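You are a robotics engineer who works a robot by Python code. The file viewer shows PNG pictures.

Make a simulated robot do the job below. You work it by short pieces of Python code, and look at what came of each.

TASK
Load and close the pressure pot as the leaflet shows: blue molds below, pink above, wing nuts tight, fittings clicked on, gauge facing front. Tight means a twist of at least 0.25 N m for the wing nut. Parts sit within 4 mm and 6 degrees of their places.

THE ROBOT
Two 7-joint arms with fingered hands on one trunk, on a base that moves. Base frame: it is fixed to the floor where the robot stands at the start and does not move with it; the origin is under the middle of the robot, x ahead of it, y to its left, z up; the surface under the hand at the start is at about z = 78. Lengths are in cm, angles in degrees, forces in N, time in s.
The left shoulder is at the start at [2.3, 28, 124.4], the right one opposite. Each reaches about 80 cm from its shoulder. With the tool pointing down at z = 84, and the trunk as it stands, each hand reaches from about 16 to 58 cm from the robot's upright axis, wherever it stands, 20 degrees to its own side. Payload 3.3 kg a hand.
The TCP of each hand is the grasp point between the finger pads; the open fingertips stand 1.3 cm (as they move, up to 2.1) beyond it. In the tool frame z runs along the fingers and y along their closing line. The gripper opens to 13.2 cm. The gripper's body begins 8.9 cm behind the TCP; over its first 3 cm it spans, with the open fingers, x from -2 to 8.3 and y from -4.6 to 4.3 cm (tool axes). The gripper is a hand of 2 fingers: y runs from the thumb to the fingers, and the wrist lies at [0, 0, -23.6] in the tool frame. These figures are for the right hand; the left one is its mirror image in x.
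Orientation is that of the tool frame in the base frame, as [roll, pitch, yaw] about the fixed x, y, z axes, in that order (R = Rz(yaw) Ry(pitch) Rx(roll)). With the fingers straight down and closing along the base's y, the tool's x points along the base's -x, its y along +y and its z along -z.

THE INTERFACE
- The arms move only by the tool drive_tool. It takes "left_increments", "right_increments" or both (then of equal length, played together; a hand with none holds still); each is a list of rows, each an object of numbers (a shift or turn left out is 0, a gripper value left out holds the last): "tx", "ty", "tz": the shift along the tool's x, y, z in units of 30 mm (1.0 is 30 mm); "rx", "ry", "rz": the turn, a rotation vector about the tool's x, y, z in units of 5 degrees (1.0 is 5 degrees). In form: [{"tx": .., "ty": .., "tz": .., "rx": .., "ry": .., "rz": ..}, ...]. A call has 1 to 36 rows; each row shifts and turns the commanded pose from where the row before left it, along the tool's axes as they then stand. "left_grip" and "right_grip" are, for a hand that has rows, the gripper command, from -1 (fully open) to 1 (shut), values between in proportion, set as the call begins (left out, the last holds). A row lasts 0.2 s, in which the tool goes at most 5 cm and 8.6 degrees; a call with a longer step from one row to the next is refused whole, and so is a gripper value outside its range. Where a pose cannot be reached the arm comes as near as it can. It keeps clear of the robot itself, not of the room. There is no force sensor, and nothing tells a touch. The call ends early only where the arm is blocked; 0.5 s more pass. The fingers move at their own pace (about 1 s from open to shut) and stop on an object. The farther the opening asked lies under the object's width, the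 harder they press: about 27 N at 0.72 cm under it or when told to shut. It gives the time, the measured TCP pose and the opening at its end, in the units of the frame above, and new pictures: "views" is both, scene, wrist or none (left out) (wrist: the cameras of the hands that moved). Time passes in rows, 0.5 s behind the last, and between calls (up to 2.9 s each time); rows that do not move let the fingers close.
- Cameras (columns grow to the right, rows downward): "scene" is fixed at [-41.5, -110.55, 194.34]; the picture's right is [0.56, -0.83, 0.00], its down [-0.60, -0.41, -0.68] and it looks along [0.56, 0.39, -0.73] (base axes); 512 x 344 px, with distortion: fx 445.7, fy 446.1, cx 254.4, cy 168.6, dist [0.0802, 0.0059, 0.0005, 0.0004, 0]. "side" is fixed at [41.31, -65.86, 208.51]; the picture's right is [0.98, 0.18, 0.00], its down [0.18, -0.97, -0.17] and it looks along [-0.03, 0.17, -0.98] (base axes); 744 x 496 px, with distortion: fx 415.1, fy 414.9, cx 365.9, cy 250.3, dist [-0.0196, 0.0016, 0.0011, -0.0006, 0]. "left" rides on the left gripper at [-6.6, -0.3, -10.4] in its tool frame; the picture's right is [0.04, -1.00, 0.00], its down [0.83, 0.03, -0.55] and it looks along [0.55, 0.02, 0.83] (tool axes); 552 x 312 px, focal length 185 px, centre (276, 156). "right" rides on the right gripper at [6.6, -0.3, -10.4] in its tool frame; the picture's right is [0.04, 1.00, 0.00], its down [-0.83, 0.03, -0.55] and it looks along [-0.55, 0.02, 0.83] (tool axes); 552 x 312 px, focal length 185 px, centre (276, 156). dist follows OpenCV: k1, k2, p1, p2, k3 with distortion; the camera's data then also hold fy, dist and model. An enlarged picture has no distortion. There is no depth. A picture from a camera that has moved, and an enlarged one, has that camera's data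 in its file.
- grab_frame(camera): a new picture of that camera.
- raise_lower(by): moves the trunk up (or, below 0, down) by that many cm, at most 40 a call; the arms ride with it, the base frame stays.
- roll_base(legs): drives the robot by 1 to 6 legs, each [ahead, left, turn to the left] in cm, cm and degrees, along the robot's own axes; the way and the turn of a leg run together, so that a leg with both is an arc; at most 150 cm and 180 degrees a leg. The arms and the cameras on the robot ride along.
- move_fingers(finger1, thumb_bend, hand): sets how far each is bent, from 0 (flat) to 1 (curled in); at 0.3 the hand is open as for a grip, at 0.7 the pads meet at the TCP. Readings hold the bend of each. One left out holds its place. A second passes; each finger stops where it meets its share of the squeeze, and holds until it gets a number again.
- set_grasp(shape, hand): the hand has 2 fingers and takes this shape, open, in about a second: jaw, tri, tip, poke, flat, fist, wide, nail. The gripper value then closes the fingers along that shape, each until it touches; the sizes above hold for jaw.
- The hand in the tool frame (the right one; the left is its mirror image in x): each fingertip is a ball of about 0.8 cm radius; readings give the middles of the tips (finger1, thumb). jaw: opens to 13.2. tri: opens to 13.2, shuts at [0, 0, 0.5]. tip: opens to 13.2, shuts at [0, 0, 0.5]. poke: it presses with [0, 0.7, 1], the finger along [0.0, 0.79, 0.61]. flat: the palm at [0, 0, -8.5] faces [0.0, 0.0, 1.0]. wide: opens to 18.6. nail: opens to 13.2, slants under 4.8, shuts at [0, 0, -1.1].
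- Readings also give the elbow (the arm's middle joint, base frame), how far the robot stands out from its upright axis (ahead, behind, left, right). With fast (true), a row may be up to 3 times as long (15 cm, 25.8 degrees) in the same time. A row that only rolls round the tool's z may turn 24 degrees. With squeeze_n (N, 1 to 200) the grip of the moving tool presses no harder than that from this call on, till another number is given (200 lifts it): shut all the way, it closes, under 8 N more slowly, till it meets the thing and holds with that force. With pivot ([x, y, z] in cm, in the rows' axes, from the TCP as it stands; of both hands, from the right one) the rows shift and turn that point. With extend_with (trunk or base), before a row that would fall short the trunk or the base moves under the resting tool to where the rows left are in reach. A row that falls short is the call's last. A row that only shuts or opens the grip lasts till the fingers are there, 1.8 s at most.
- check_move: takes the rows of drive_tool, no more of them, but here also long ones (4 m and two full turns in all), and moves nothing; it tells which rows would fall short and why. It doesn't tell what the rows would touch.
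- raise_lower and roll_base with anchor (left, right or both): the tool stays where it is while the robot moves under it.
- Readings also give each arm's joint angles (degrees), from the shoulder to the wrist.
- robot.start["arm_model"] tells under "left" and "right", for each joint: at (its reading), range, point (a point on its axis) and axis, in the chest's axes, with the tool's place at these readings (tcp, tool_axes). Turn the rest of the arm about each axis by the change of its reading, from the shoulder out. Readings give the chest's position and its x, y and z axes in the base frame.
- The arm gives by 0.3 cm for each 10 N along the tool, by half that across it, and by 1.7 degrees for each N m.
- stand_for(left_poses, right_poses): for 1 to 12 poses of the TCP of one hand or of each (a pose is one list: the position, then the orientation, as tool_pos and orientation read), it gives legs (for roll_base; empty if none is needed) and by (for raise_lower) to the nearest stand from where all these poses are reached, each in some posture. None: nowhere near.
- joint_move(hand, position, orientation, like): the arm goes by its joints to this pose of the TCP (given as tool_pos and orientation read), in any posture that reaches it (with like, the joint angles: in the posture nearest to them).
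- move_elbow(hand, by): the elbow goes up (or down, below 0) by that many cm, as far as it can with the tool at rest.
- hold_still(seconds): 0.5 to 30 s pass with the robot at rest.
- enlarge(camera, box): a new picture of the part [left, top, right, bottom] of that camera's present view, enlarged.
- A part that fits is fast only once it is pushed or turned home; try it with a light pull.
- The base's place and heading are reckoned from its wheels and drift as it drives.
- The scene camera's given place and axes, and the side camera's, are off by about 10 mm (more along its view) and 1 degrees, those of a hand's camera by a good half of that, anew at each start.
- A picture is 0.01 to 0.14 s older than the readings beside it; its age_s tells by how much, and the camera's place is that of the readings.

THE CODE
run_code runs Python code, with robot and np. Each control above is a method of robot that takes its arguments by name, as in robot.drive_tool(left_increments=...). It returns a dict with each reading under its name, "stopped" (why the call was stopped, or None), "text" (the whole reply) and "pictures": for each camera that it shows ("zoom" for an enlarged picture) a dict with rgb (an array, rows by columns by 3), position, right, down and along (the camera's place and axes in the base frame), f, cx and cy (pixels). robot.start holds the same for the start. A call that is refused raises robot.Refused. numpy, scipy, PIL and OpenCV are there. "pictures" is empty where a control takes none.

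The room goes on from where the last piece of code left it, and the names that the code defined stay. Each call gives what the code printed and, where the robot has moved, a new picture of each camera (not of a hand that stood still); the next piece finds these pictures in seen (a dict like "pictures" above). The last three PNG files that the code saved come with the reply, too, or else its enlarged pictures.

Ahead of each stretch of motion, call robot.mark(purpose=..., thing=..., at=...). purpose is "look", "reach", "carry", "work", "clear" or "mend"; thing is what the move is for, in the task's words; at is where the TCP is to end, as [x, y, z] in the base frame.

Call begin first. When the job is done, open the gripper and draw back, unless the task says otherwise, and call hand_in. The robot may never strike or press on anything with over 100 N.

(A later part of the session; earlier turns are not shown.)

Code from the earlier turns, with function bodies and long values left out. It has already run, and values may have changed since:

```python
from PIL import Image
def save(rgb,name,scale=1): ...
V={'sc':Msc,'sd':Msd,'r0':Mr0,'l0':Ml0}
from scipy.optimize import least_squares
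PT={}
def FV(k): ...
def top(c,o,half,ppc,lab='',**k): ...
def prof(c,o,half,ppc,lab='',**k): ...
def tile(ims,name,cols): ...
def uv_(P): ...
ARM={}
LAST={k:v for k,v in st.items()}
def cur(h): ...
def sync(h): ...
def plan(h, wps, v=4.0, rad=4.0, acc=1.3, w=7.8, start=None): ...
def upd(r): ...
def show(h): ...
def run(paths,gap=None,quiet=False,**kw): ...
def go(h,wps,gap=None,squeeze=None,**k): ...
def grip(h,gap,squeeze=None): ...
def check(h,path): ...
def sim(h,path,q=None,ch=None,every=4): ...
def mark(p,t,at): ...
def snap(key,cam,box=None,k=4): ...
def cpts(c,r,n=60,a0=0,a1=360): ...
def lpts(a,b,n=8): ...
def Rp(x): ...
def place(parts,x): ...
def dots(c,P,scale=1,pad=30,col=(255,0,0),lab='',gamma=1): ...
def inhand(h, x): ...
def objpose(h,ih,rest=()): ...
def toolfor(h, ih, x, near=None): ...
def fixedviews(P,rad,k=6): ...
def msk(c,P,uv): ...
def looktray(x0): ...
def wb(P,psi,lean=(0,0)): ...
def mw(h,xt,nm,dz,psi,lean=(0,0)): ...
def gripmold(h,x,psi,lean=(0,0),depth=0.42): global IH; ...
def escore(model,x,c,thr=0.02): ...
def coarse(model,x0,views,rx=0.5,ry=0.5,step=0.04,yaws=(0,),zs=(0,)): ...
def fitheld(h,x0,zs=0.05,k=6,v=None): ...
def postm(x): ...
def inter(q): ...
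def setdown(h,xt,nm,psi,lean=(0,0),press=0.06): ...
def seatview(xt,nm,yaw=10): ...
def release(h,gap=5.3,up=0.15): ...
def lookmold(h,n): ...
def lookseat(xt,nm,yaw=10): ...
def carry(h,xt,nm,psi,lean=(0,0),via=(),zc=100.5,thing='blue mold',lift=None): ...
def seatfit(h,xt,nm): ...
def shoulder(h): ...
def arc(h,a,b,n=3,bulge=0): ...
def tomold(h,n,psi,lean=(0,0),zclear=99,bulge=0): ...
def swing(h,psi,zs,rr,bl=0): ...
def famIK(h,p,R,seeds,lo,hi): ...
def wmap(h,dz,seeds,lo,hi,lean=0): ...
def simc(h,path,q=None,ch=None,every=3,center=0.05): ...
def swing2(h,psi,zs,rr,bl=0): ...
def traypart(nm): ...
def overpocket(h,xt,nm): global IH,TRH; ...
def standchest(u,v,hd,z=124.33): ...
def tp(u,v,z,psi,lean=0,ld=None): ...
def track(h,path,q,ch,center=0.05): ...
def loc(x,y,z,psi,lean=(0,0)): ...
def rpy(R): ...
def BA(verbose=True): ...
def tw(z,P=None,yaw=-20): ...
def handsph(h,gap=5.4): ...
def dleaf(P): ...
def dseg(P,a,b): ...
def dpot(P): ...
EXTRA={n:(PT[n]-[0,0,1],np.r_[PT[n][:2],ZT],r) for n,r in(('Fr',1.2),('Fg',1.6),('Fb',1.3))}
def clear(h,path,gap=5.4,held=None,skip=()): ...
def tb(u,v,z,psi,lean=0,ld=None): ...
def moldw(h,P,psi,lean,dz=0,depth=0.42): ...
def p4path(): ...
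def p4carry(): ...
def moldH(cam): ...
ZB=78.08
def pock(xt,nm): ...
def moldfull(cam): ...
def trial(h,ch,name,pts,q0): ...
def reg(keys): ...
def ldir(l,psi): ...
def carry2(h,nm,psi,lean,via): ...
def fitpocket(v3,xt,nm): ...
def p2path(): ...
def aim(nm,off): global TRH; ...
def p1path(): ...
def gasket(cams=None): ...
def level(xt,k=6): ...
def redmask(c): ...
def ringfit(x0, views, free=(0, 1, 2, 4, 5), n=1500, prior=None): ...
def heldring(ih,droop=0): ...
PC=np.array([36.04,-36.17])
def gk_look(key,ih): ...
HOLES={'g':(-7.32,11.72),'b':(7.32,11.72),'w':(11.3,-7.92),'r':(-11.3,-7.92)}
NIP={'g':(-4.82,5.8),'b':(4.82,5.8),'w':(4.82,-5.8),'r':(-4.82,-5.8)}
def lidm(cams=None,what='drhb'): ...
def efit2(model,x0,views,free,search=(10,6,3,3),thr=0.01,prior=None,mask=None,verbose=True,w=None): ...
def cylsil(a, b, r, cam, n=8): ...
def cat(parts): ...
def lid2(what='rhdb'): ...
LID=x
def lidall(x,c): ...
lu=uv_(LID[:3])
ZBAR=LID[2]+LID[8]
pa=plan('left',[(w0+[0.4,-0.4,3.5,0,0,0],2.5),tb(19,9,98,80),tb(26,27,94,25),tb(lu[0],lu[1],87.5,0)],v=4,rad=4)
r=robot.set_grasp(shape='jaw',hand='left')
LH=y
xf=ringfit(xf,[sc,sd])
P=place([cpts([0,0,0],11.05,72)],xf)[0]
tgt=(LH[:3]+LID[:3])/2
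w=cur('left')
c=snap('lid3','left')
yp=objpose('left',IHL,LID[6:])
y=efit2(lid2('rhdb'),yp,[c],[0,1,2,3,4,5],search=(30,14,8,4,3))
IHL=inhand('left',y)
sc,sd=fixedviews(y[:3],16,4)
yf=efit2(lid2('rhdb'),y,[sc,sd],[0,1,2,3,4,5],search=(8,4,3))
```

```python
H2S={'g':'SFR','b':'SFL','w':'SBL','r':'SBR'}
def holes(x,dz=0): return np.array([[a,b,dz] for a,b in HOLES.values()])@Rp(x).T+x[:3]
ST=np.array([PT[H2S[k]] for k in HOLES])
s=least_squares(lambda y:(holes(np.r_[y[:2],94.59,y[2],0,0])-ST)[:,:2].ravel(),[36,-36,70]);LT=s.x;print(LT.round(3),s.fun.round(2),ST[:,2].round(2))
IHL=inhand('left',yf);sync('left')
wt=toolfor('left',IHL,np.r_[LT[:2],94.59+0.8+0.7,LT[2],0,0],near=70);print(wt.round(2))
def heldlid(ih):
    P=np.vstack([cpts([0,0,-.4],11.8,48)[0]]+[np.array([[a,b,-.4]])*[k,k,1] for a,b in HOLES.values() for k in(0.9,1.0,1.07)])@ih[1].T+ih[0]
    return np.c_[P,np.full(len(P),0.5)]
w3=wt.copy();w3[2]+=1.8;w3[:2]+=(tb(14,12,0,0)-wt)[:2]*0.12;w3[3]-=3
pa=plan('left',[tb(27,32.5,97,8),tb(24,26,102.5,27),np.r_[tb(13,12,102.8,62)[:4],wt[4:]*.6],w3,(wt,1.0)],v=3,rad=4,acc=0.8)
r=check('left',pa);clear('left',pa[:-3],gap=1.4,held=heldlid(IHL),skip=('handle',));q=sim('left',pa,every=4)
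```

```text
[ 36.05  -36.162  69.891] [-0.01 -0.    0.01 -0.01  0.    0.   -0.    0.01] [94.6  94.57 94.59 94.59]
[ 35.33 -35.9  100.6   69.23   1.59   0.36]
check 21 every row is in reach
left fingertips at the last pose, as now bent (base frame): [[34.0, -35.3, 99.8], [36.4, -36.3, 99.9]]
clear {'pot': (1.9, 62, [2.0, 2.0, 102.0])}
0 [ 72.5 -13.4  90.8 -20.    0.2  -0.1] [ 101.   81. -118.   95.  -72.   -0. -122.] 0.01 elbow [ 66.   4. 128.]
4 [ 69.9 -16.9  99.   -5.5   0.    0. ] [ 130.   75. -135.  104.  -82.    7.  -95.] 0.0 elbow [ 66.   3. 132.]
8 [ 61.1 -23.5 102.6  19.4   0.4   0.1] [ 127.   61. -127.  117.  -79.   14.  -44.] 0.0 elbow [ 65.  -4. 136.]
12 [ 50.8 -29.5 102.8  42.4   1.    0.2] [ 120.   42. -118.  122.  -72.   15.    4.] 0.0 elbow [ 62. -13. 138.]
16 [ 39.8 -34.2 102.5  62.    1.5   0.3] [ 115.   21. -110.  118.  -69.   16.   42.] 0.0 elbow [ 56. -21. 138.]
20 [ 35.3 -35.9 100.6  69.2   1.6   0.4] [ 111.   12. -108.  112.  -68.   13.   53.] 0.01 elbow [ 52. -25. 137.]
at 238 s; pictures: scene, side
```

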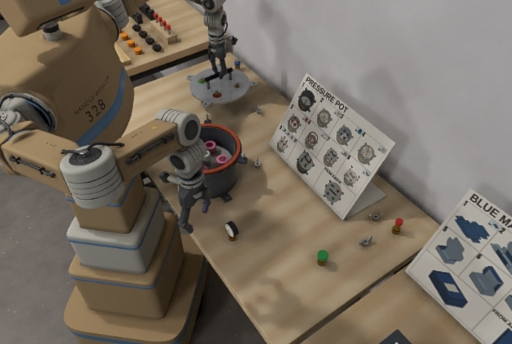

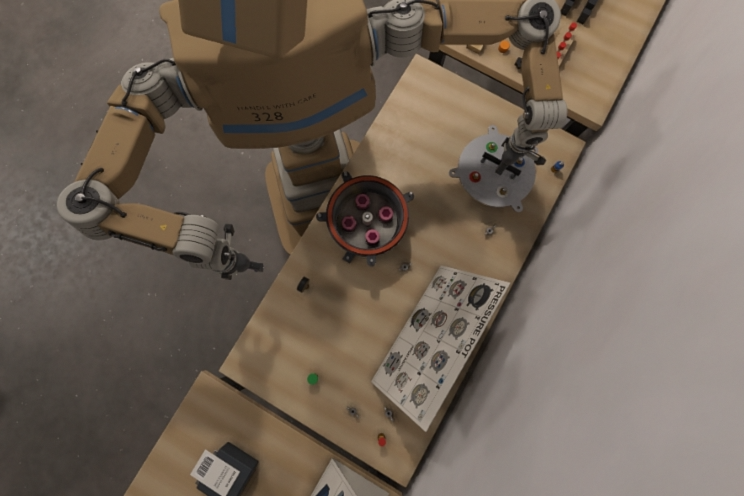

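```python
wt[2]+=0.3
pa=plan('left',[tb(27,32.5,97,8),tb(24,26,102.5,27),np.r_[tb(13,12,102.8,62)[:4],wt[4:]*.6],w3,(wt,1.0)],v=3,rad=4,acc=0.8)
run({'left':pa});print(LAST['left_fingertips'])
def lid_look(key,x0=None):
    global IHL
    c=snap(key,'left');yp=objpose('left',IHL,LID[6:]);yp[3]=yp[3]%360
    y=efit2(lid2('rhdb'),yp,[c],[0,1,2,3,4,5],search=(30,14,8,4,3))
    sc,sd=fixedviews(np.r_[PC,94.5],17,6);V[key+'sc']=V['_sc'];V[key+'sd']=V['_sd'];yf=efit2(lid2('rhdb'),y,[sc,sd],[0,1,2,3,4,5],search=(10,6,3,3))
    print('pred',yp[:6].round(2),'\nhand',y[:6].round(2),'\nfixed',yf[:6].round(2));print('hole-stud',(holes(yf,-.8)-ST).round(2).tolist())
    ims=[]
    for v_ in(sc,sd,c):
        yy=y if v_ is c else yf
        for k,(hp,st) in enumerate(zip(holes(yy),ST)):
            try: ims.append(dots(v_,np.vstack([cpts(hp,.48,16)[0],cpts(st,.3,8)[0],[st-[0,0,3]]]),400,pad=30,gamma=.7,lab=list(H2S.values())[k]))
            except Exception: ims.append(Image.new('RGB',(400,400)))
    tile(ims,'a.png',4);tile([dots(v_,lidall(yf,v_),800,gamma=.8) for v_ in(sc,sd)],'b.png',2)
    return y,yf,c,sc,sd
y,yf,c,sc,sd=lid_look('lid4')
```

```text
left t 243.3 meas [ 35.18 -35.84 100.61  69.09   1.37   0.23] err [-0.15  0.06 -0.29 -0.13 -0.22 -0.14] gap 1.23 q [110.8, 13.2, -108.2, 114.5, -68.4, 12.4, 54.3] elb [52.58, -24.8, 137.66]
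[[-0.03, 1.41, 0.46], [-0.06, -1.32, 0.35]]
efit n [191] med 0.55 inl 0.75
efit n [209, 266] med 0.27 inl 0.79
pred [ 35.92 -36.09  96.1   69.76  -0.22  -0.14] 
hand [ 36.07 -35.96  96.06  69.76  -0.29  -0.17] 
fixed [ 36.02 -36.    96.16  69.78  -0.24  -0.19]
hole-stud [[-0.04, 0.19, 0.69], [0.0, 0.17, 0.79], [-0.01, 0.15, 0.84], [-0.05, 0.17, 0.74]]
at 243 s; pictures: scene, left, side, b.png
```

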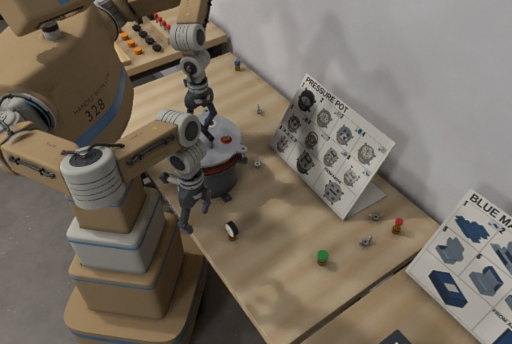

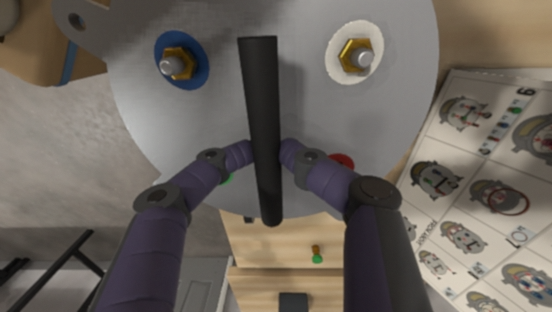

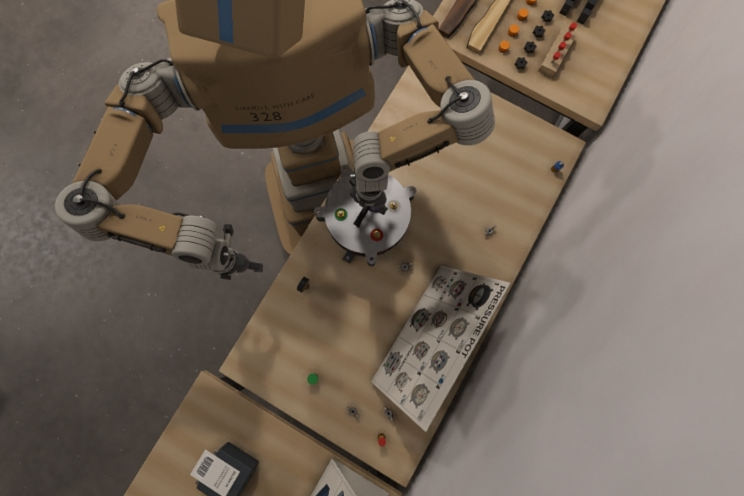

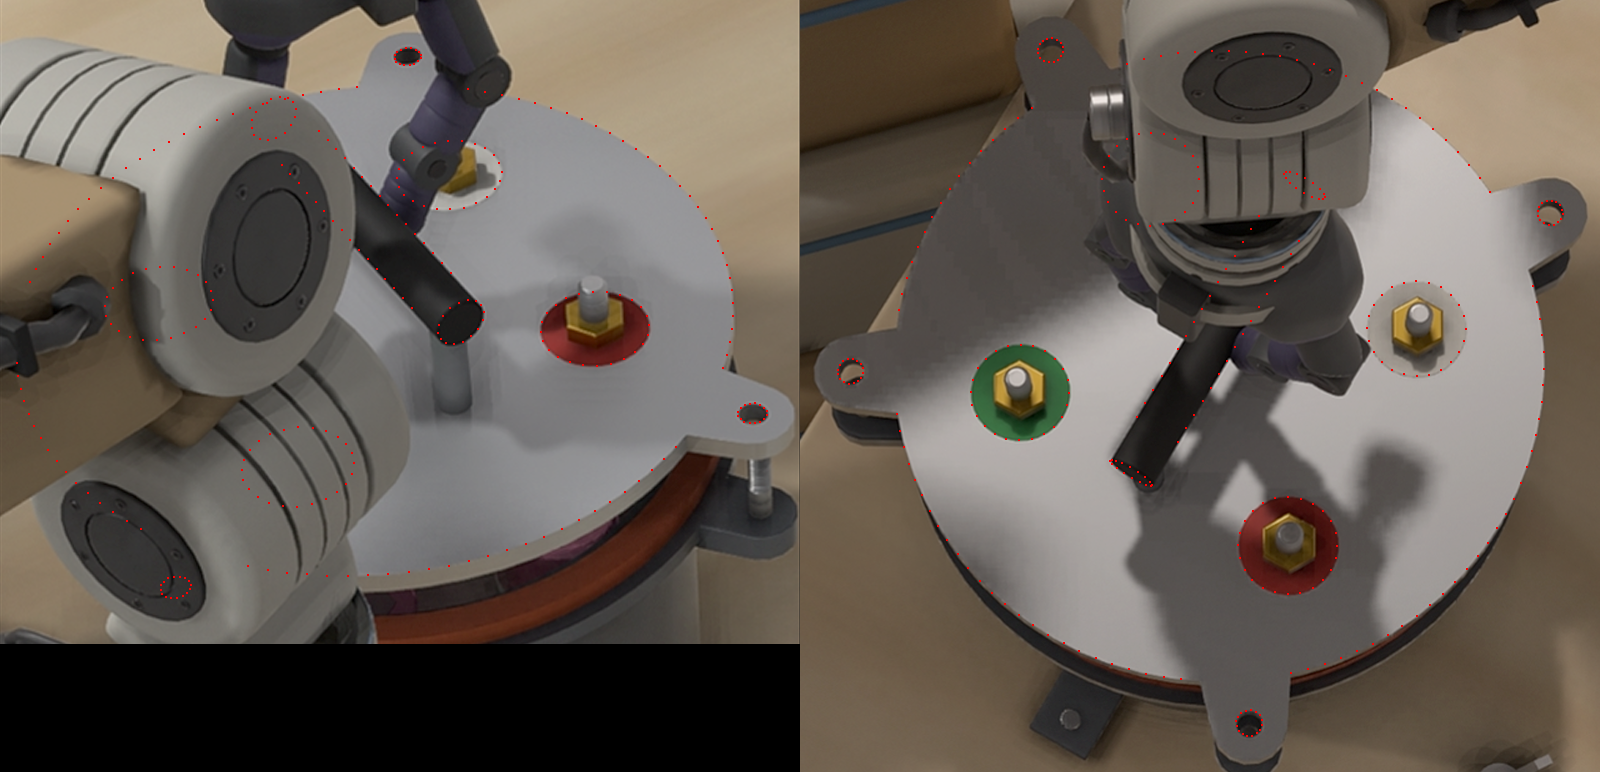

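```python
IHL=inhand('left',yf);sync('left')
wt=toolfor('left',IHL,np.r_[LT[:2],94.59+0.8+0.22,LT[2],0,0],near=70);w=cur('left');print((wt-w).round(2))
run({'left':np.array([w+(wt-w)*[.7,.7,.4,.7,.7,.7],wt])})
def lid_look(key,pic=True):
    c=snap(key,'left',k=3);yp=objpose('left',IHL,LID[6:]);yp[3]=yp[3]%360
    y=efit2(lid2('rhdb'),yp,[c],[0,1,2,3,4,5],search=(30,14,8,4,3))
    sc,sd=fixedviews(np.r_[PC,94.5],17,6);V[key+'sc']=V['_sc'];V[key+'sd']=V['_sd'];yf=efit2(lid2('rhdb'),y,[sc,sd],[0,1,2,3,4,5],search=(10,6,3,3))
    print('pred',yp[:6].round(2),'\nhand',y[:6].round(2),'\nfixed',yf[:6].round(2));print('hole-stud',(holes(yf,-.8)-ST).round(2).tolist())
    ims=[]
    for v_,ks in((sd,(0,1,2,3)),(sc,(2,3)),(c,(1,))):
        yy=y if v_ is c else yf
        for k in ks:
            hp,st=holes(yy)[k],ST[k];ims.append(dots(v_,np.vstack([cpts(hp,.48,16)[0],cpts(st,.3,8)[0],[st-[0,0,3]]]),400,pad=30,gamma=.7,lab=list(H2S.values())[k]))
    tile(ims,'a.png',4)
    return y,yf,c,sc,sd
y,yf,c,sc,sd=lid_look('lid5')
```

```text
[ 0.05 -0.15 -0.55  0.11  0.24  0.19]
left t 244.1 meas [ 35.24 -35.97 100.09  68.89   1.72   0.3 ] err [ 0.01  0.02  0.03 -0.31  0.11 -0.12] gap 1.23 q [109.9, 13.5, -108.6, 114.4, -67.9, 11.5, 53.8] elb [52.26, -24.92, 137.04]
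efit n [194] med 0.49 inl 0.86
efit n [200, 265] med 0.28 inl 0.79
pred [ 36.05 -36.13  95.64  69.58   0.11  -0.11] 
hand [ 36.2  -36.03  95.6   69.73   0.09  -0.26] 
fixed [ 36.02 -36.07  95.66  69.67   0.02  -0.2 ]
hole-stud [[-0.05, 0.15, 0.25], [0.01, 0.12, 0.33], [-0.0, 0.05, 0.29], [-0.09, 0.09, 0.21]]
at 244 s; pictures: scene, left, side, a.png
```

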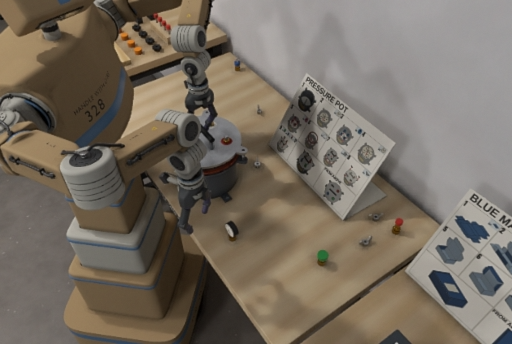

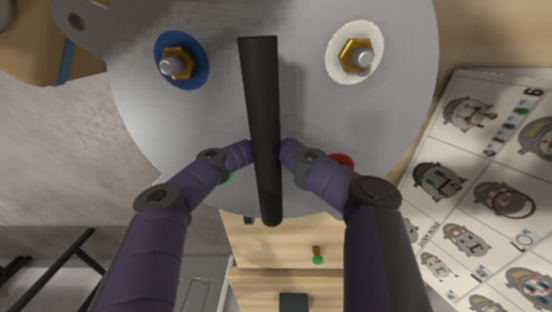

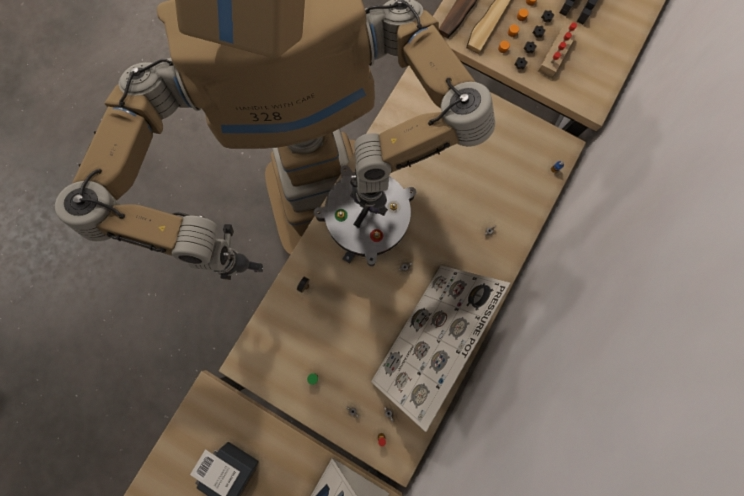

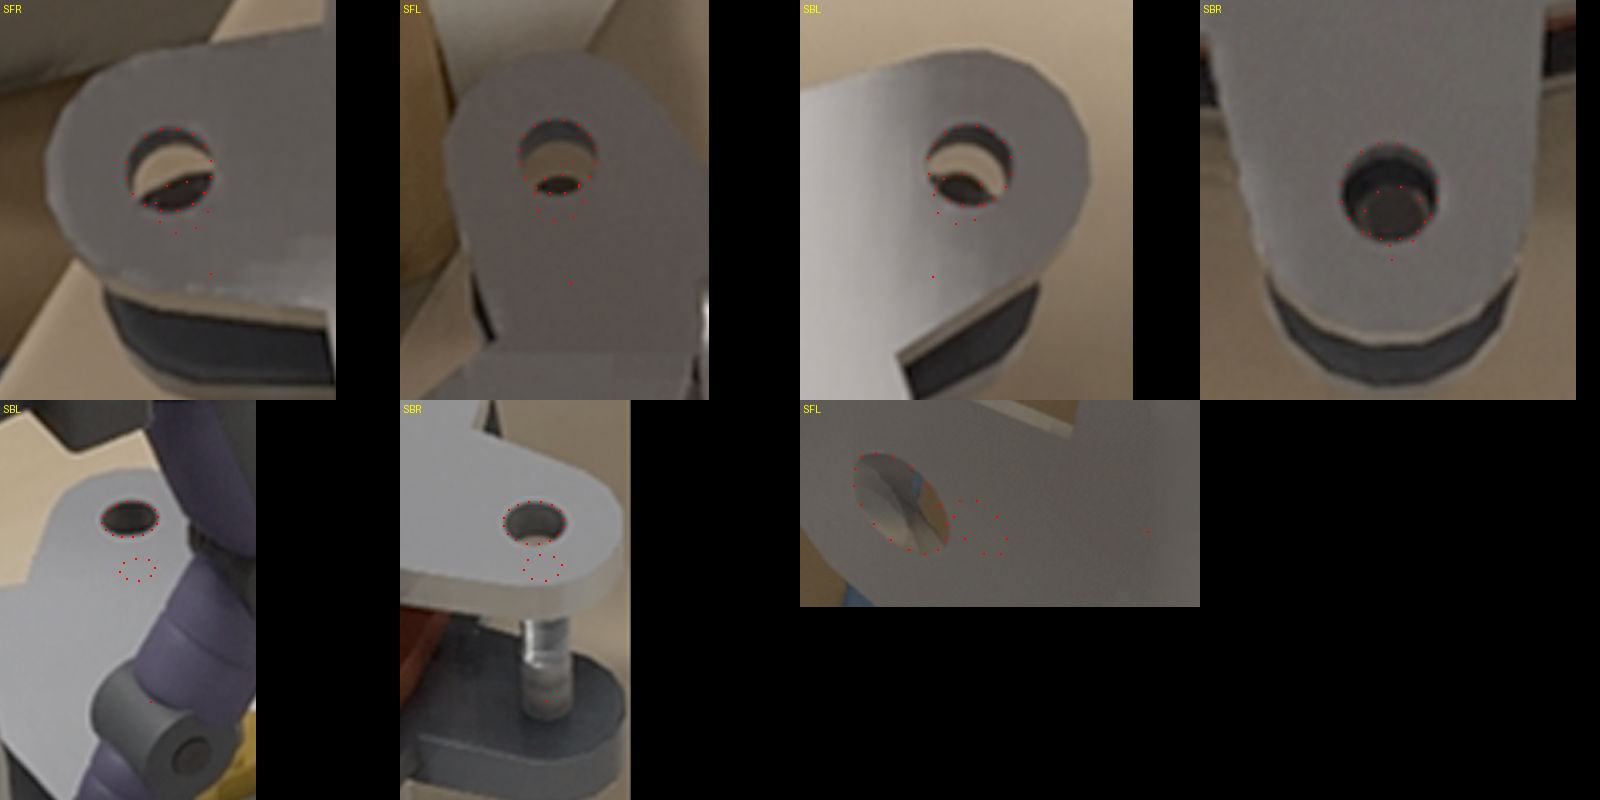

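```python
IHL=inhand('left',yf);sync('left')
wt=toolfor('left',IHL,np.r_[LT[:2],94.59+0.8+0.1,LT[2],0,0],near=70);w=cur('left');print((wt-w).round(2))
dz=lambda z:np.array([0,0,z,0,0,0.])
run({'left':np.array([wt,wt+dz(-.15),wt+dz(-.35),wt+dz(-.6),wt+dz(-.9)])})
y,yf,c,sc,sd=lid_look('lid6')
```

```text
[ 0.03 -0.08 -0.17  0.21 -0.02  0.21]
left t 245.6 meas [ 35.38 -36.1   99.06  69.49   1.45   0.74] err [ 0.11 -0.05  0.04  0.39 -0.25  0.23] gap 1.23 q [108.5, 13.1, -109.4, 114.1, -67.5, 9.4, 54.2] elb [52.42, -24.96, 136.46]
efit n [196] med 0.52 inl 0.83
efit n [203, 267] med 0.28 inl 0.8
pred [ 36.18 -36.23  94.63  70.28  -0.25   0.21] 
hand [ 36.22 -36.22  94.54  69.96  -0.21   0.56] 
fixed [ 36.11 -36.23  94.57  69.95  -0.3    0.53]
hole-stud [[0.06, -0.09, -0.88], [0.06, -0.09, -0.95], [0.06, -0.06, -0.84], [0.08, -0.06, -0.68]]
at 246 s; pictures: scene, left, side, a.png
```

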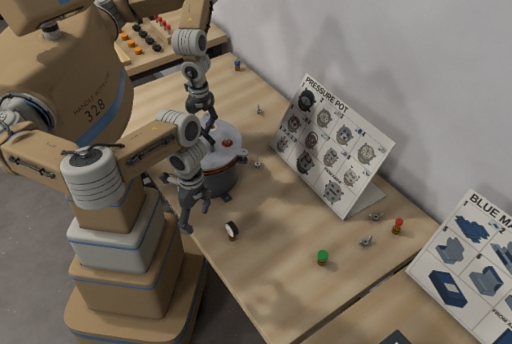

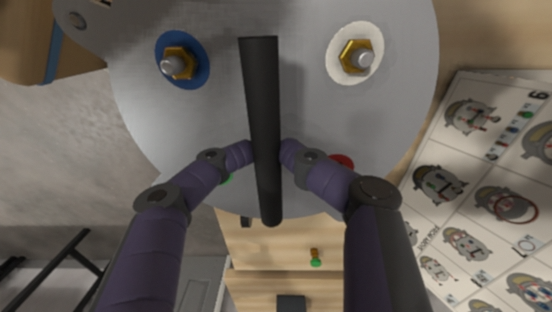

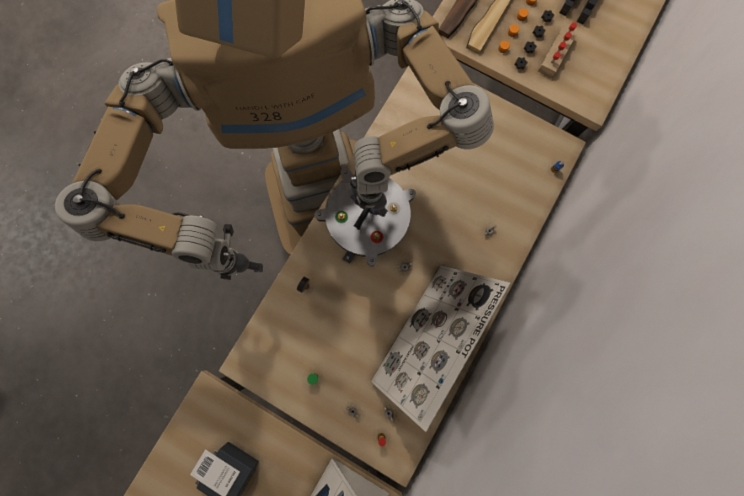

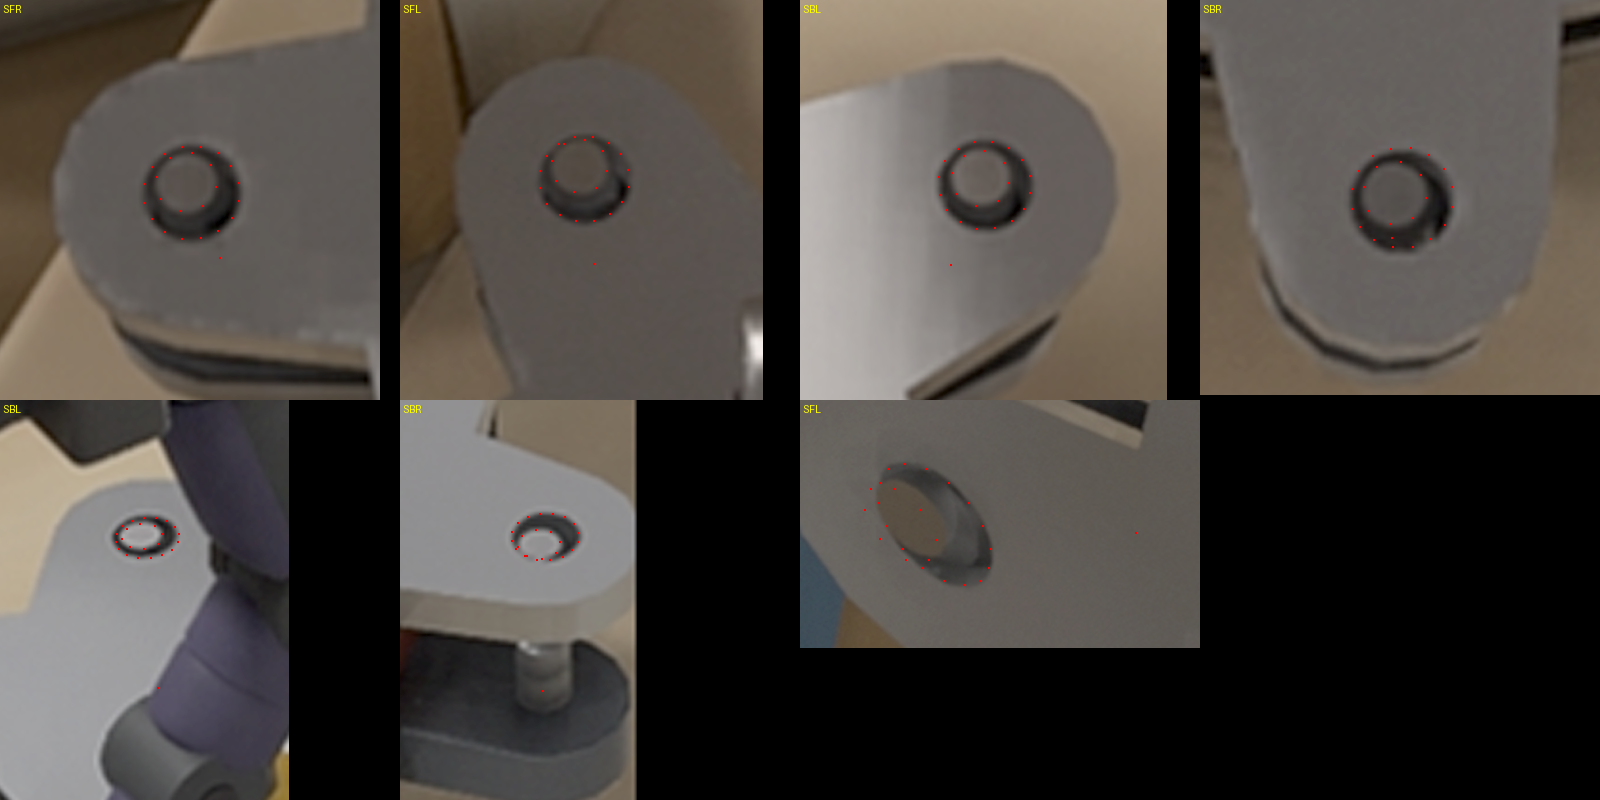

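```python
w=cur('left')+[-0.04,0.04,0,0,0,0]
run({'left':np.array([w+dz(-.35),w+dz(-.75),w+dz(-1.1),w+dz(-1.35),w+dz(-1.55)])})
y,yf,c,sc,sd=lid_look('lid7')
```

```text
left t 246.7 meas [ 35.45 -36.03  97.66  69.48   1.97   0.97] err [ 0.22 -0.02  0.19  0.38  0.26  0.46] gap 1.23 q [107.1, 12.9, -111.0, 113.8, -66.0, 7.5, 53.7] elb [52.53, -25.37, 135.62]
efit n [195] med 0.52 inl 0.84
efit n [203, 264] med 0.44 inl 0.76
pred [ 36.21 -36.18  93.23  70.27   0.26   0.45] 
hand [ 36.09 -36.2   93.2   70.05  -0.08   0.06] 
fixed [ 36.01 -36.17  93.17  69.99  -0.16   0.12]
hole-stud [[-0.04, -0.03, -2.27], [-0.05, -0.03, -2.25], [-0.05, 0.01, -2.21], [-0.02, 0.0, -2.19]]
at 247 s; pictures: scene, left, side, a.png
```

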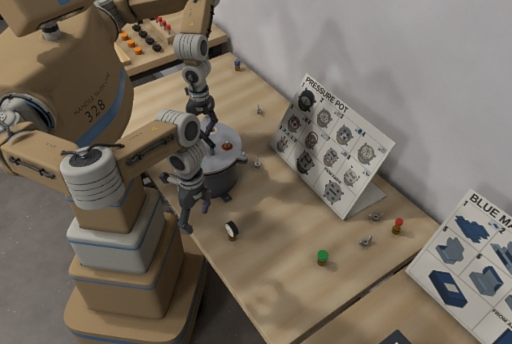

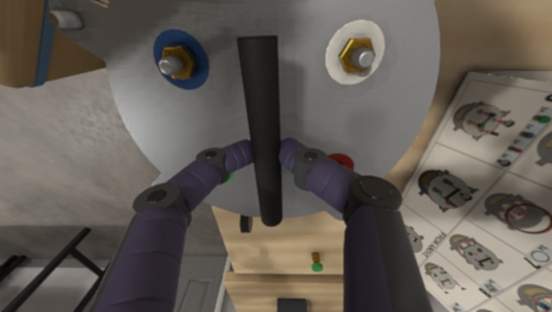

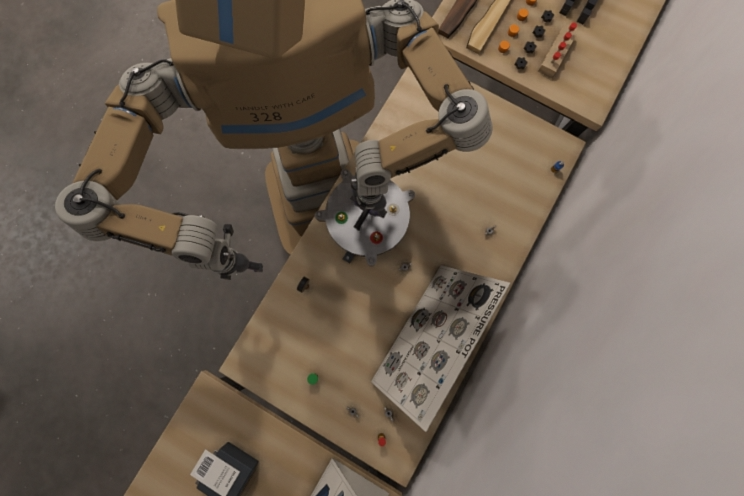

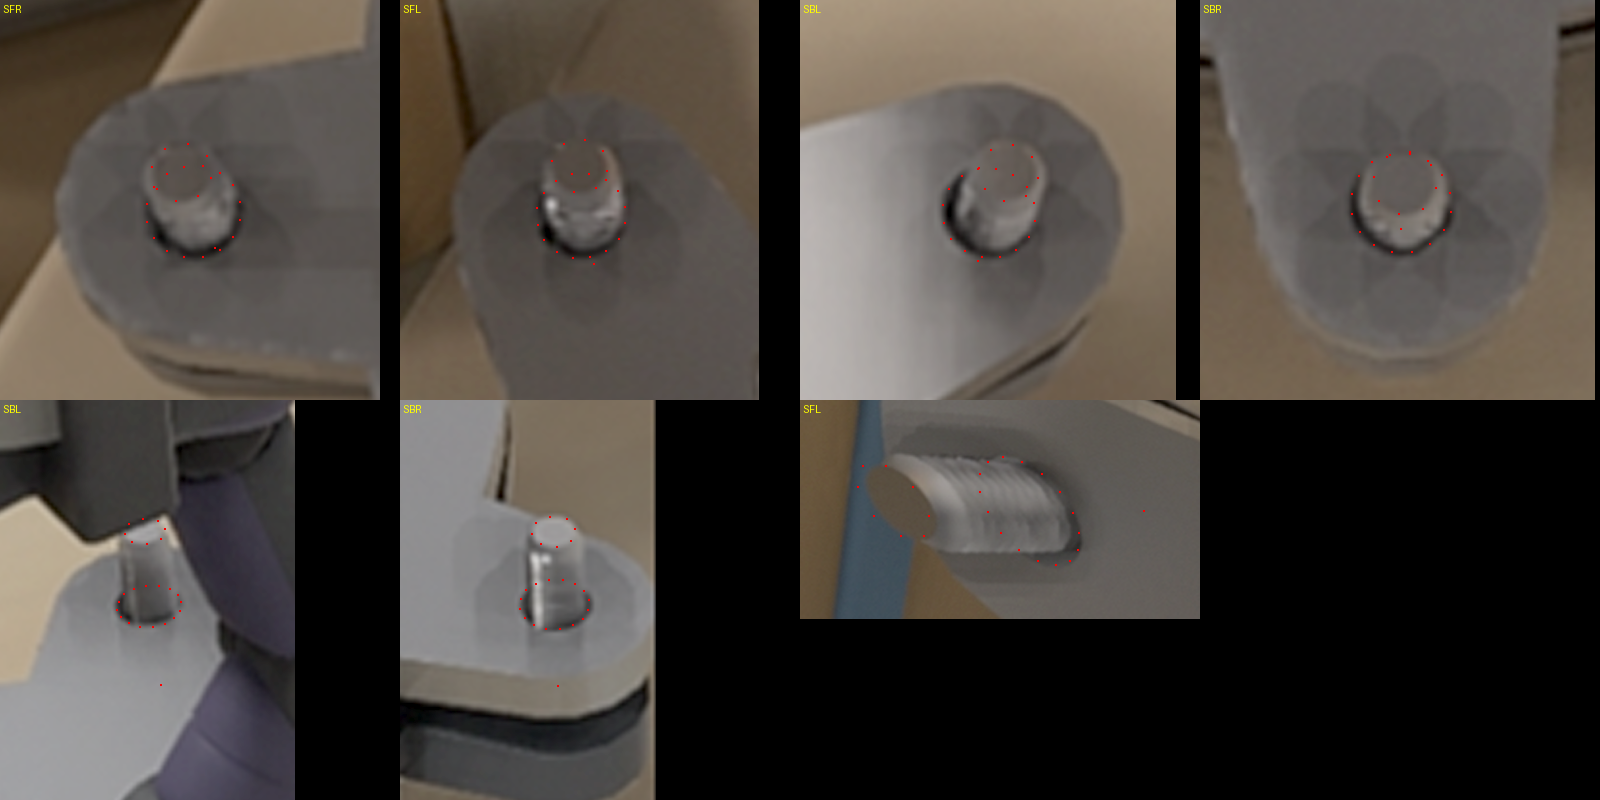

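```python
LIDP=yf.copy();LIDP[4:6]=0;LIDP[2]=93.19
for k,(a,b) in NIP.items(): PT['K'+k]=Rp(LIDP)@np.array([a,b,2.1])+LIDP[:3]
for k in HOLES: PT.pop('L'+k,None)
EXTRA['handle']=(LIDP[:3]+Rp(LIDP)@[-6.2,0,4.49],LIDP[:3]+Rp(LIDP)@[6.2,0,4.49],0.9)
ims=[];NV={}
for n in('N1','N2','N3','N4'):
    sc,sd=fixedviews(PT[n],3.5,6);NV[n]=(sc,sd)
    ims+=[prof(sc,PT[n],3.2,70,n+' scene',gamma=.8,grid=0),top(sd,PT[n],3.2,70,n+' side',gamma=.8,grid=0)]
tile(ims,'a.png',4)
ims=[]
for k,n in(('gk5','N2'),('lid3','N1'),('gk4','N1'),('g_left','N2')):
    ims.append(prof(FV(k),PT[n],3.2,70,n+' '+k,gamma=.8,grid=0))
tile(ims,'b.png',4)
print({n:PT[n].round(2) for n in('N1','N2','N3','N4')})
```

```text
{'N1': array([ 75.1 , -31.12,  79.26]), 'N2': array([ 50.13, -47.56,  79.28]), 'N3': array([ 52.44, -91.96,  79.28]), 'N4': array([ 41.88, -93.28,  79.27])}
at 247 s; pictures: a.png, b.png
```

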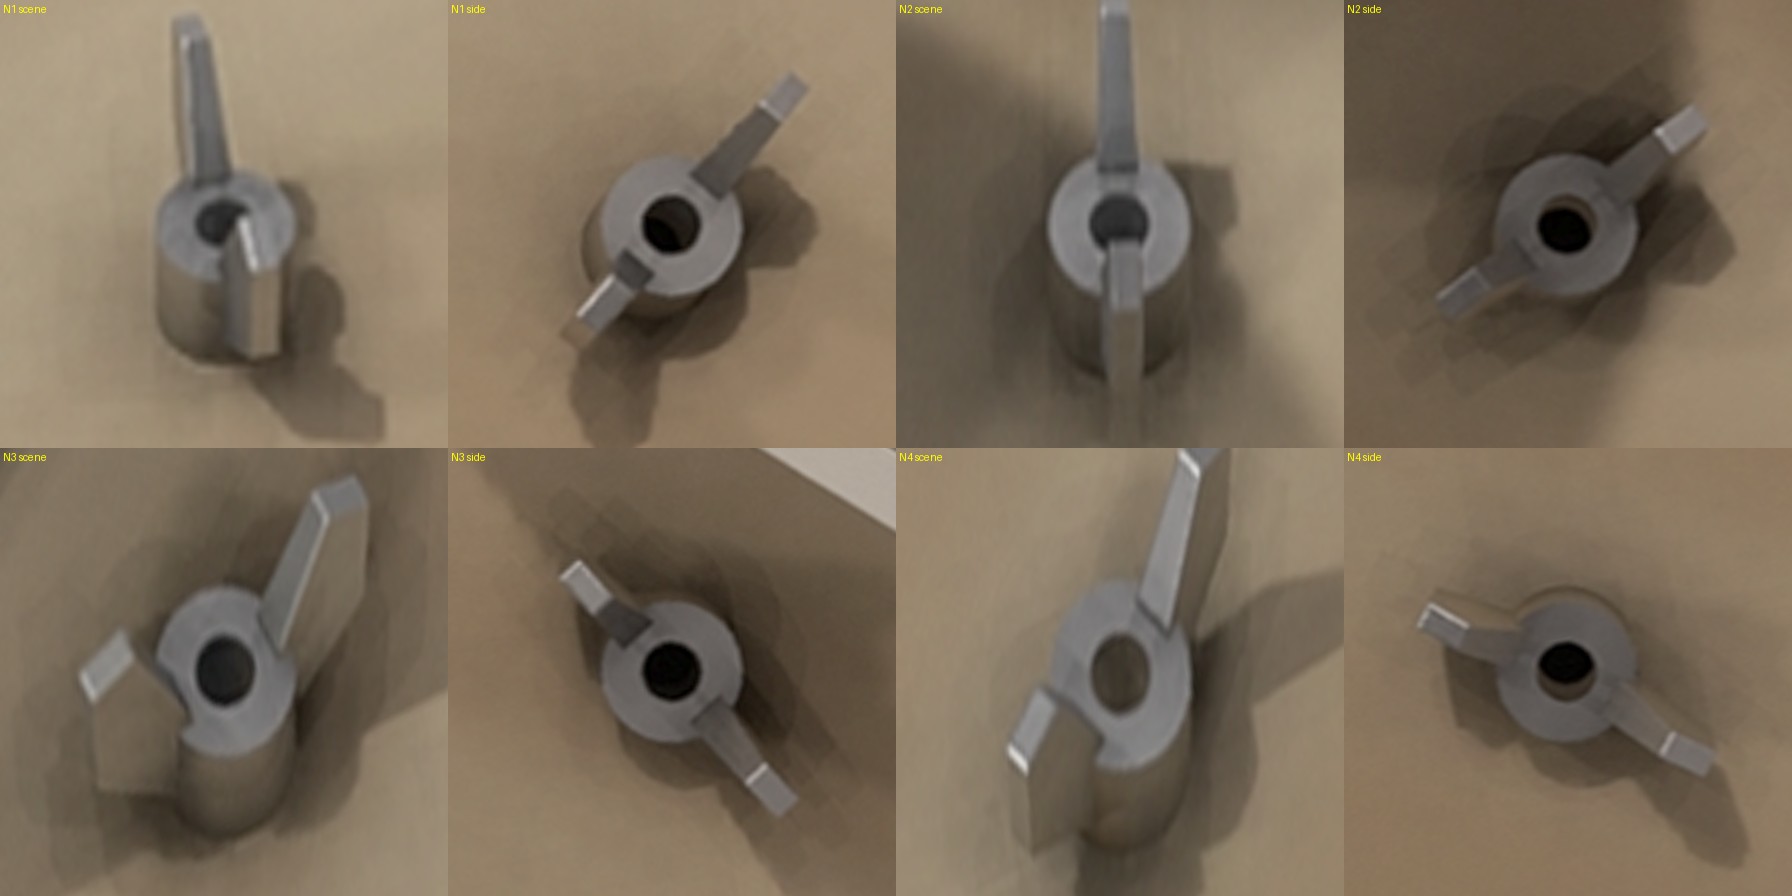

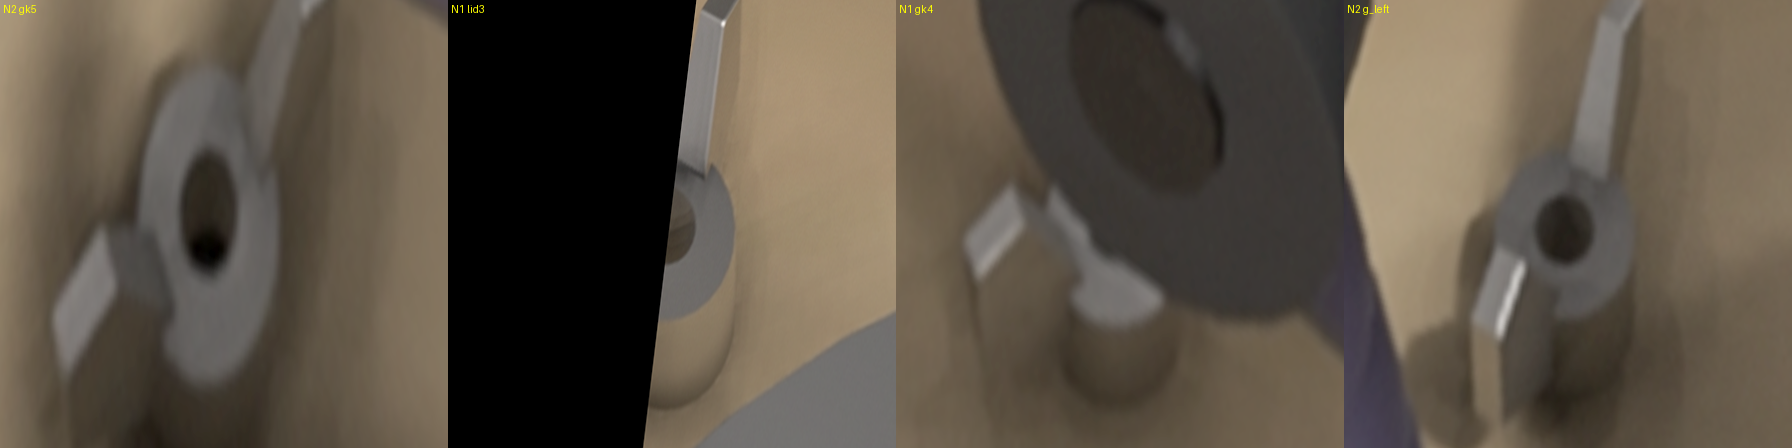

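```python
def nut(x,c):  # x,y,z(bottom),yaw,lx,ly, R,h,hole, a0,a1,a2,hz,t
    R,h,ho,a0,a1,a2,hz,t=x[6:14];parts=[cpts([0,0,h],R,14,25,155),cpts([0,0,h],R,14,205,335),cpts([0,0,h],ho,16)]
    for s in(-1,1):
        for k in(-1,1):
            parts+=[lpts([s*a1,k*t,hz],[s*a2,k*t,hz],4),lpts([s*a0,k*(t+.05),h],[s*a1,k*t,hz],5)]
        parts+=[lpts([s*a1,-t,hz],[s*a1,t,hz],3),lpts([s*a2,-t,hz],[s*a2,t,hz],3)]
    P=place(parts,x);Rm=Rp(x)
    return cat([P]+cylsil(x[:3],x[:3]+Rm[:,2]*h,R,c,4))
NUT={};y0={'N1':48,'N2':36,'N3':-50,'N4':-27}
base=np.r_[0,0,ZB,0,0,0,1.0,1.2,.42,.65,1.65,2.3,2.4,.18];A=[]
for n in NUT.keys() or y0:
    x=base.copy();x[:2]=PT[n][:2];x[3]=y0[n]
    x=efit2(nut,x,list(NV[n]),[0,1,3,12],search=(6,4,3));x=efit2(nut,x,list(NV[n]),[0,1,3,6,7,8,9,10,11,12,13],search=(4,3,2));print(n,x.round(2));NUT[n]=x;A.append(x[6:])
NP=np.median(A,0);print(NP.round(2))
for n in NUT:
    x=NUT[n];x[6:]=NP;NUT[n]=efit2(nut,x,list(NV[n]),[0,1,3],search=(4,3,2));print(n,NUT[n][:4].round(2),uv_(NUT[n][:3]).round(2))
tile([dots(v_,nut(NUT[n],v_)[0],420,pad=12,gamma=.8) for n in NUT for v_ in NV[n]],'a.png',4)
```

```text
efit n [99, 100] med 0.3 inl 0.79
efit n [98, 100] med 0.25 inl 0.86
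N1 [ 75.09 -31.13  78.08  48.9    0.     0.     1.     1.18   0.4    0.39   1.62   2.29   2.41   0.23]
efit n [100, 100] med 0.48 inl 0.74
efit n [96, 97] med 0.25 inl 0.9
N2 [ 50.11 -47.58  78.08  37.34   0.     0.     1.     1.22   0.39   0.48   1.58   2.26   2.59   0.23]
efit n [100, 99] med 0.46 inl 0.79
efit n [99, 100] med 0.26 inl 0.91
N3 [ 52.43 -91.95  78.08 -47.63   0.     0.     1.     1.21   0.4    0.6    1.58   2.31   2.48   0.22]
efit n [98, 100] med 0.49 inl 0.8
efit n [97, 100] med 0.28 inl 0.88
N4 [ 41.85 -93.28  78.08 -27.64   0.     0.     1.     1.2    0.41   0.56   1.58   2.31   2.44   0.21]
[1.   1.2  0.4  0.52 1.58 2.3  2.46 0.23]
efit n [97, 100] med 0.26 inl 0.87
N1 [ 75.08 -31.14  78.08  48.79] [34.96 18.04 78.08]
efit n [98, 97] med 0.27 inl 0.86
N2 [ 50.11 -47.56  78.08  37.17] [17.11 -5.93 78.08]
efit n [99, 100] med 0.25 inl 0.92
N3 [ 52.44 -91.95  78.08 -47.65] [ 34.48 -46.85  78.08]
efit n [97, 100] med 0.47 inl 0.87
N4 [ 41.84 -93.28  78.08 -27.64] [ 24.98 -51.72  78.08]
at 247 s; pictures: a.png
```

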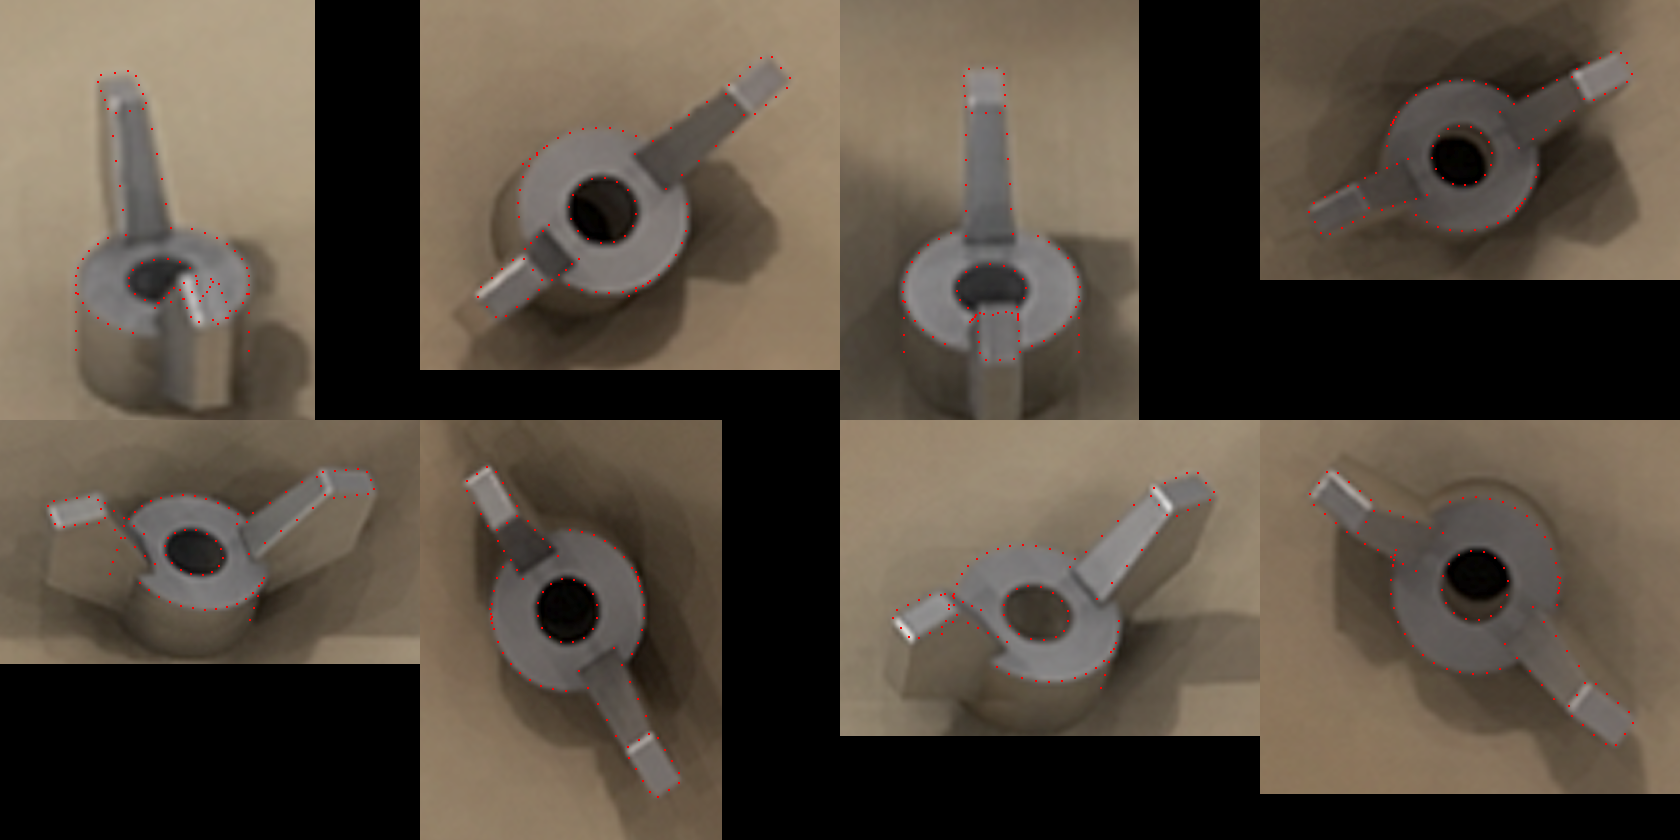

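```python
def dpot(P):
    r=np.hypot(*(P[:,:2]-PC).T);d=np.hypot(np.maximum(0,r-np.where(P[:,2]>90,12.2,10.6)),np.maximum(0,P[:,2]-93.2))
    for n in('SFL','SFR','SBL','SBR'): d=np.minimum(d,np.minimum(dseg(P,PT[n],PT[n]-[0,0,3])-.4,dseg(P,PT[n]-[0,0,2.6],PT[n]-[0,0,2.61])-1.7))
    for n in('Kg','Kb','Kw','Kr'): d=np.minimum(d,dseg(P,PT[n],PT[n]-[0,0,2])-.5)
    return d
n1=NUT['N1'];w0=cur('left');w0[4:]=0
wh=wb(np.r_[n1[:2],ZB+4.6],n1[3]);wg=wb(np.r_[n1[:2],ZB+1.45],n1[3])
pa=plan('left',[(w0+dz(3.6),2.0),tb(14,9,101,82),tb(30,16.5,90,72),(wh,2.5)],v=4,rad=3)
r=check('left',np.vstack([pa,wg]));clear('left',pa[3:],gap=4.2);q=sim('left',np.vstack([pa,wg]),every=3)
su=uv_(PT['SBL'])
pb=plan('left',[wg+dz(4),tb(24,16,96,120),tb(su[0]+2,su[1]+1,99,200),tb(su[0],su[1],96.5,215)],start=wg);q=sim('left',pb,q=q,every=3)
print(ARM['left']['lo'],ARM['left']['hi'])
```

```text
check 17 every row is in reach
left fingertips at the last pose, as now bent (base frame): [[73.2, -30.5, 79.0], [75.1, -32.2, 79.1]]
clear {'pot': (4.1, 1, [9.0, 6.0, 101.0]), 'bench': (3.1, 0, [35.0, 18.0, 83.0]), 'handle': (2.5, 1, [6.0, 4.0, 101.0])}
0 [ 35.2 -36.   98.4  69.1   1.3   0.4] [ 108.   12. -111.  112.  -67.    9.   53.] 0.0 elbow [ 52. -26. 136.]
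3 [ 42.  -34.5 101.   65.9   0.    0. ] [ 113.   23. -113.  116.  -69.   13.   42.] 0.0 elbow [ 56. -21. 138.]
6 [ 53.4 -32.3  99.7  60.3   0.    0. ] [ 115.   40. -122.  111.  -69.   12.   13.] 0.0 elbow [ 62. -15. 137.]
9 [ 63.4 -31.5  93.5  54.6   0.    0. ] [ 108.   45. -130.   92.  -62.   11.  -16.] 0.0 elbow [ 64. -13. 133.]
12 [ 71.  -31.2  87.1  50.2   0.    0. ] [  96.   42. -136.   66.  -51.   19.  -35.] 0.0 elbow [ 63. -15. 128.]
15 [ 74.2 -31.4  82.7  48.3   0.    0. ] [  85.   35. -140.   46.  -44.   30.  -41.] 0.0 elbow [ 61. -18. 123.]
16 [ 74.2 -31.4  79.5  48.3   0.    0. ] [  78.   31. -141.   36.  -40.   33.  -40.] 0.0 elbow [ 60. -18. 120.]
0 [ 74.2 -31.4  80.4  48.3   0.    0. ] [  80.   32. -140.   39.  -41.   32.  -41.] 0.0 elbow [ 60. -18. 121.]
3 [ 71.4 -30.9  86.7  61.3   0.    0. ] [  93.   43. -132.   64.  -54.   18.  -27.] 0.0 elbow [ 63. -15. 127.]
6 [ 66.5 -30.   92.2  84.    0.    0. ] [ 101.   50. -123.   85.  -66.    9.    4.] 0.0 elbow [ 65. -11. 130.]
9 [ 61.9 -29.3  96.3 106.7   0.    0. ] [ 105.   53. -116.  100.  -74.    6.   38.] 0.0 elbow [ 65. -10. 132.]
12 [ 57.8 -28.9  97.1 129.4   0.    0. ] [ 105.   52. -112.  110.  -77.    5.   71.] 0.0 elbow [ 65. -11. 132.]
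15 [ 53.7 -28.5  98.  152.1   0.    0. ] [ 104.   49. -109.  118.  -79.    4.  105.] 0.0 elbow [ 64. -12. 132.]
18 [ 49.6 -28.1  98.8 174.7   0.    0. ] [ 104.   45. -105.  126.  -80.    5.  139.] 0.0 elbow [ 63. -14. 133.]
21 [ 46.7 -28.2  96.8 192.8   0.    0. ] [ 100.   40. -105.  127.  -78.    1.  164.] 0.02 elbow [ 62. -16. 131.]
22 [ 46.5 -28.3  96.5 194.5   0.    0. ] [ 100.   39. -106.  127.  -78.    0.  166.] 0.0 elbow [ 62. -16. 131.]
[ -66.  -23. -147.    2.  -84. -115. -172.] [170. 147. 147. 144.  84. 115. 172.]
at 247 s; pictures: scene, side
```

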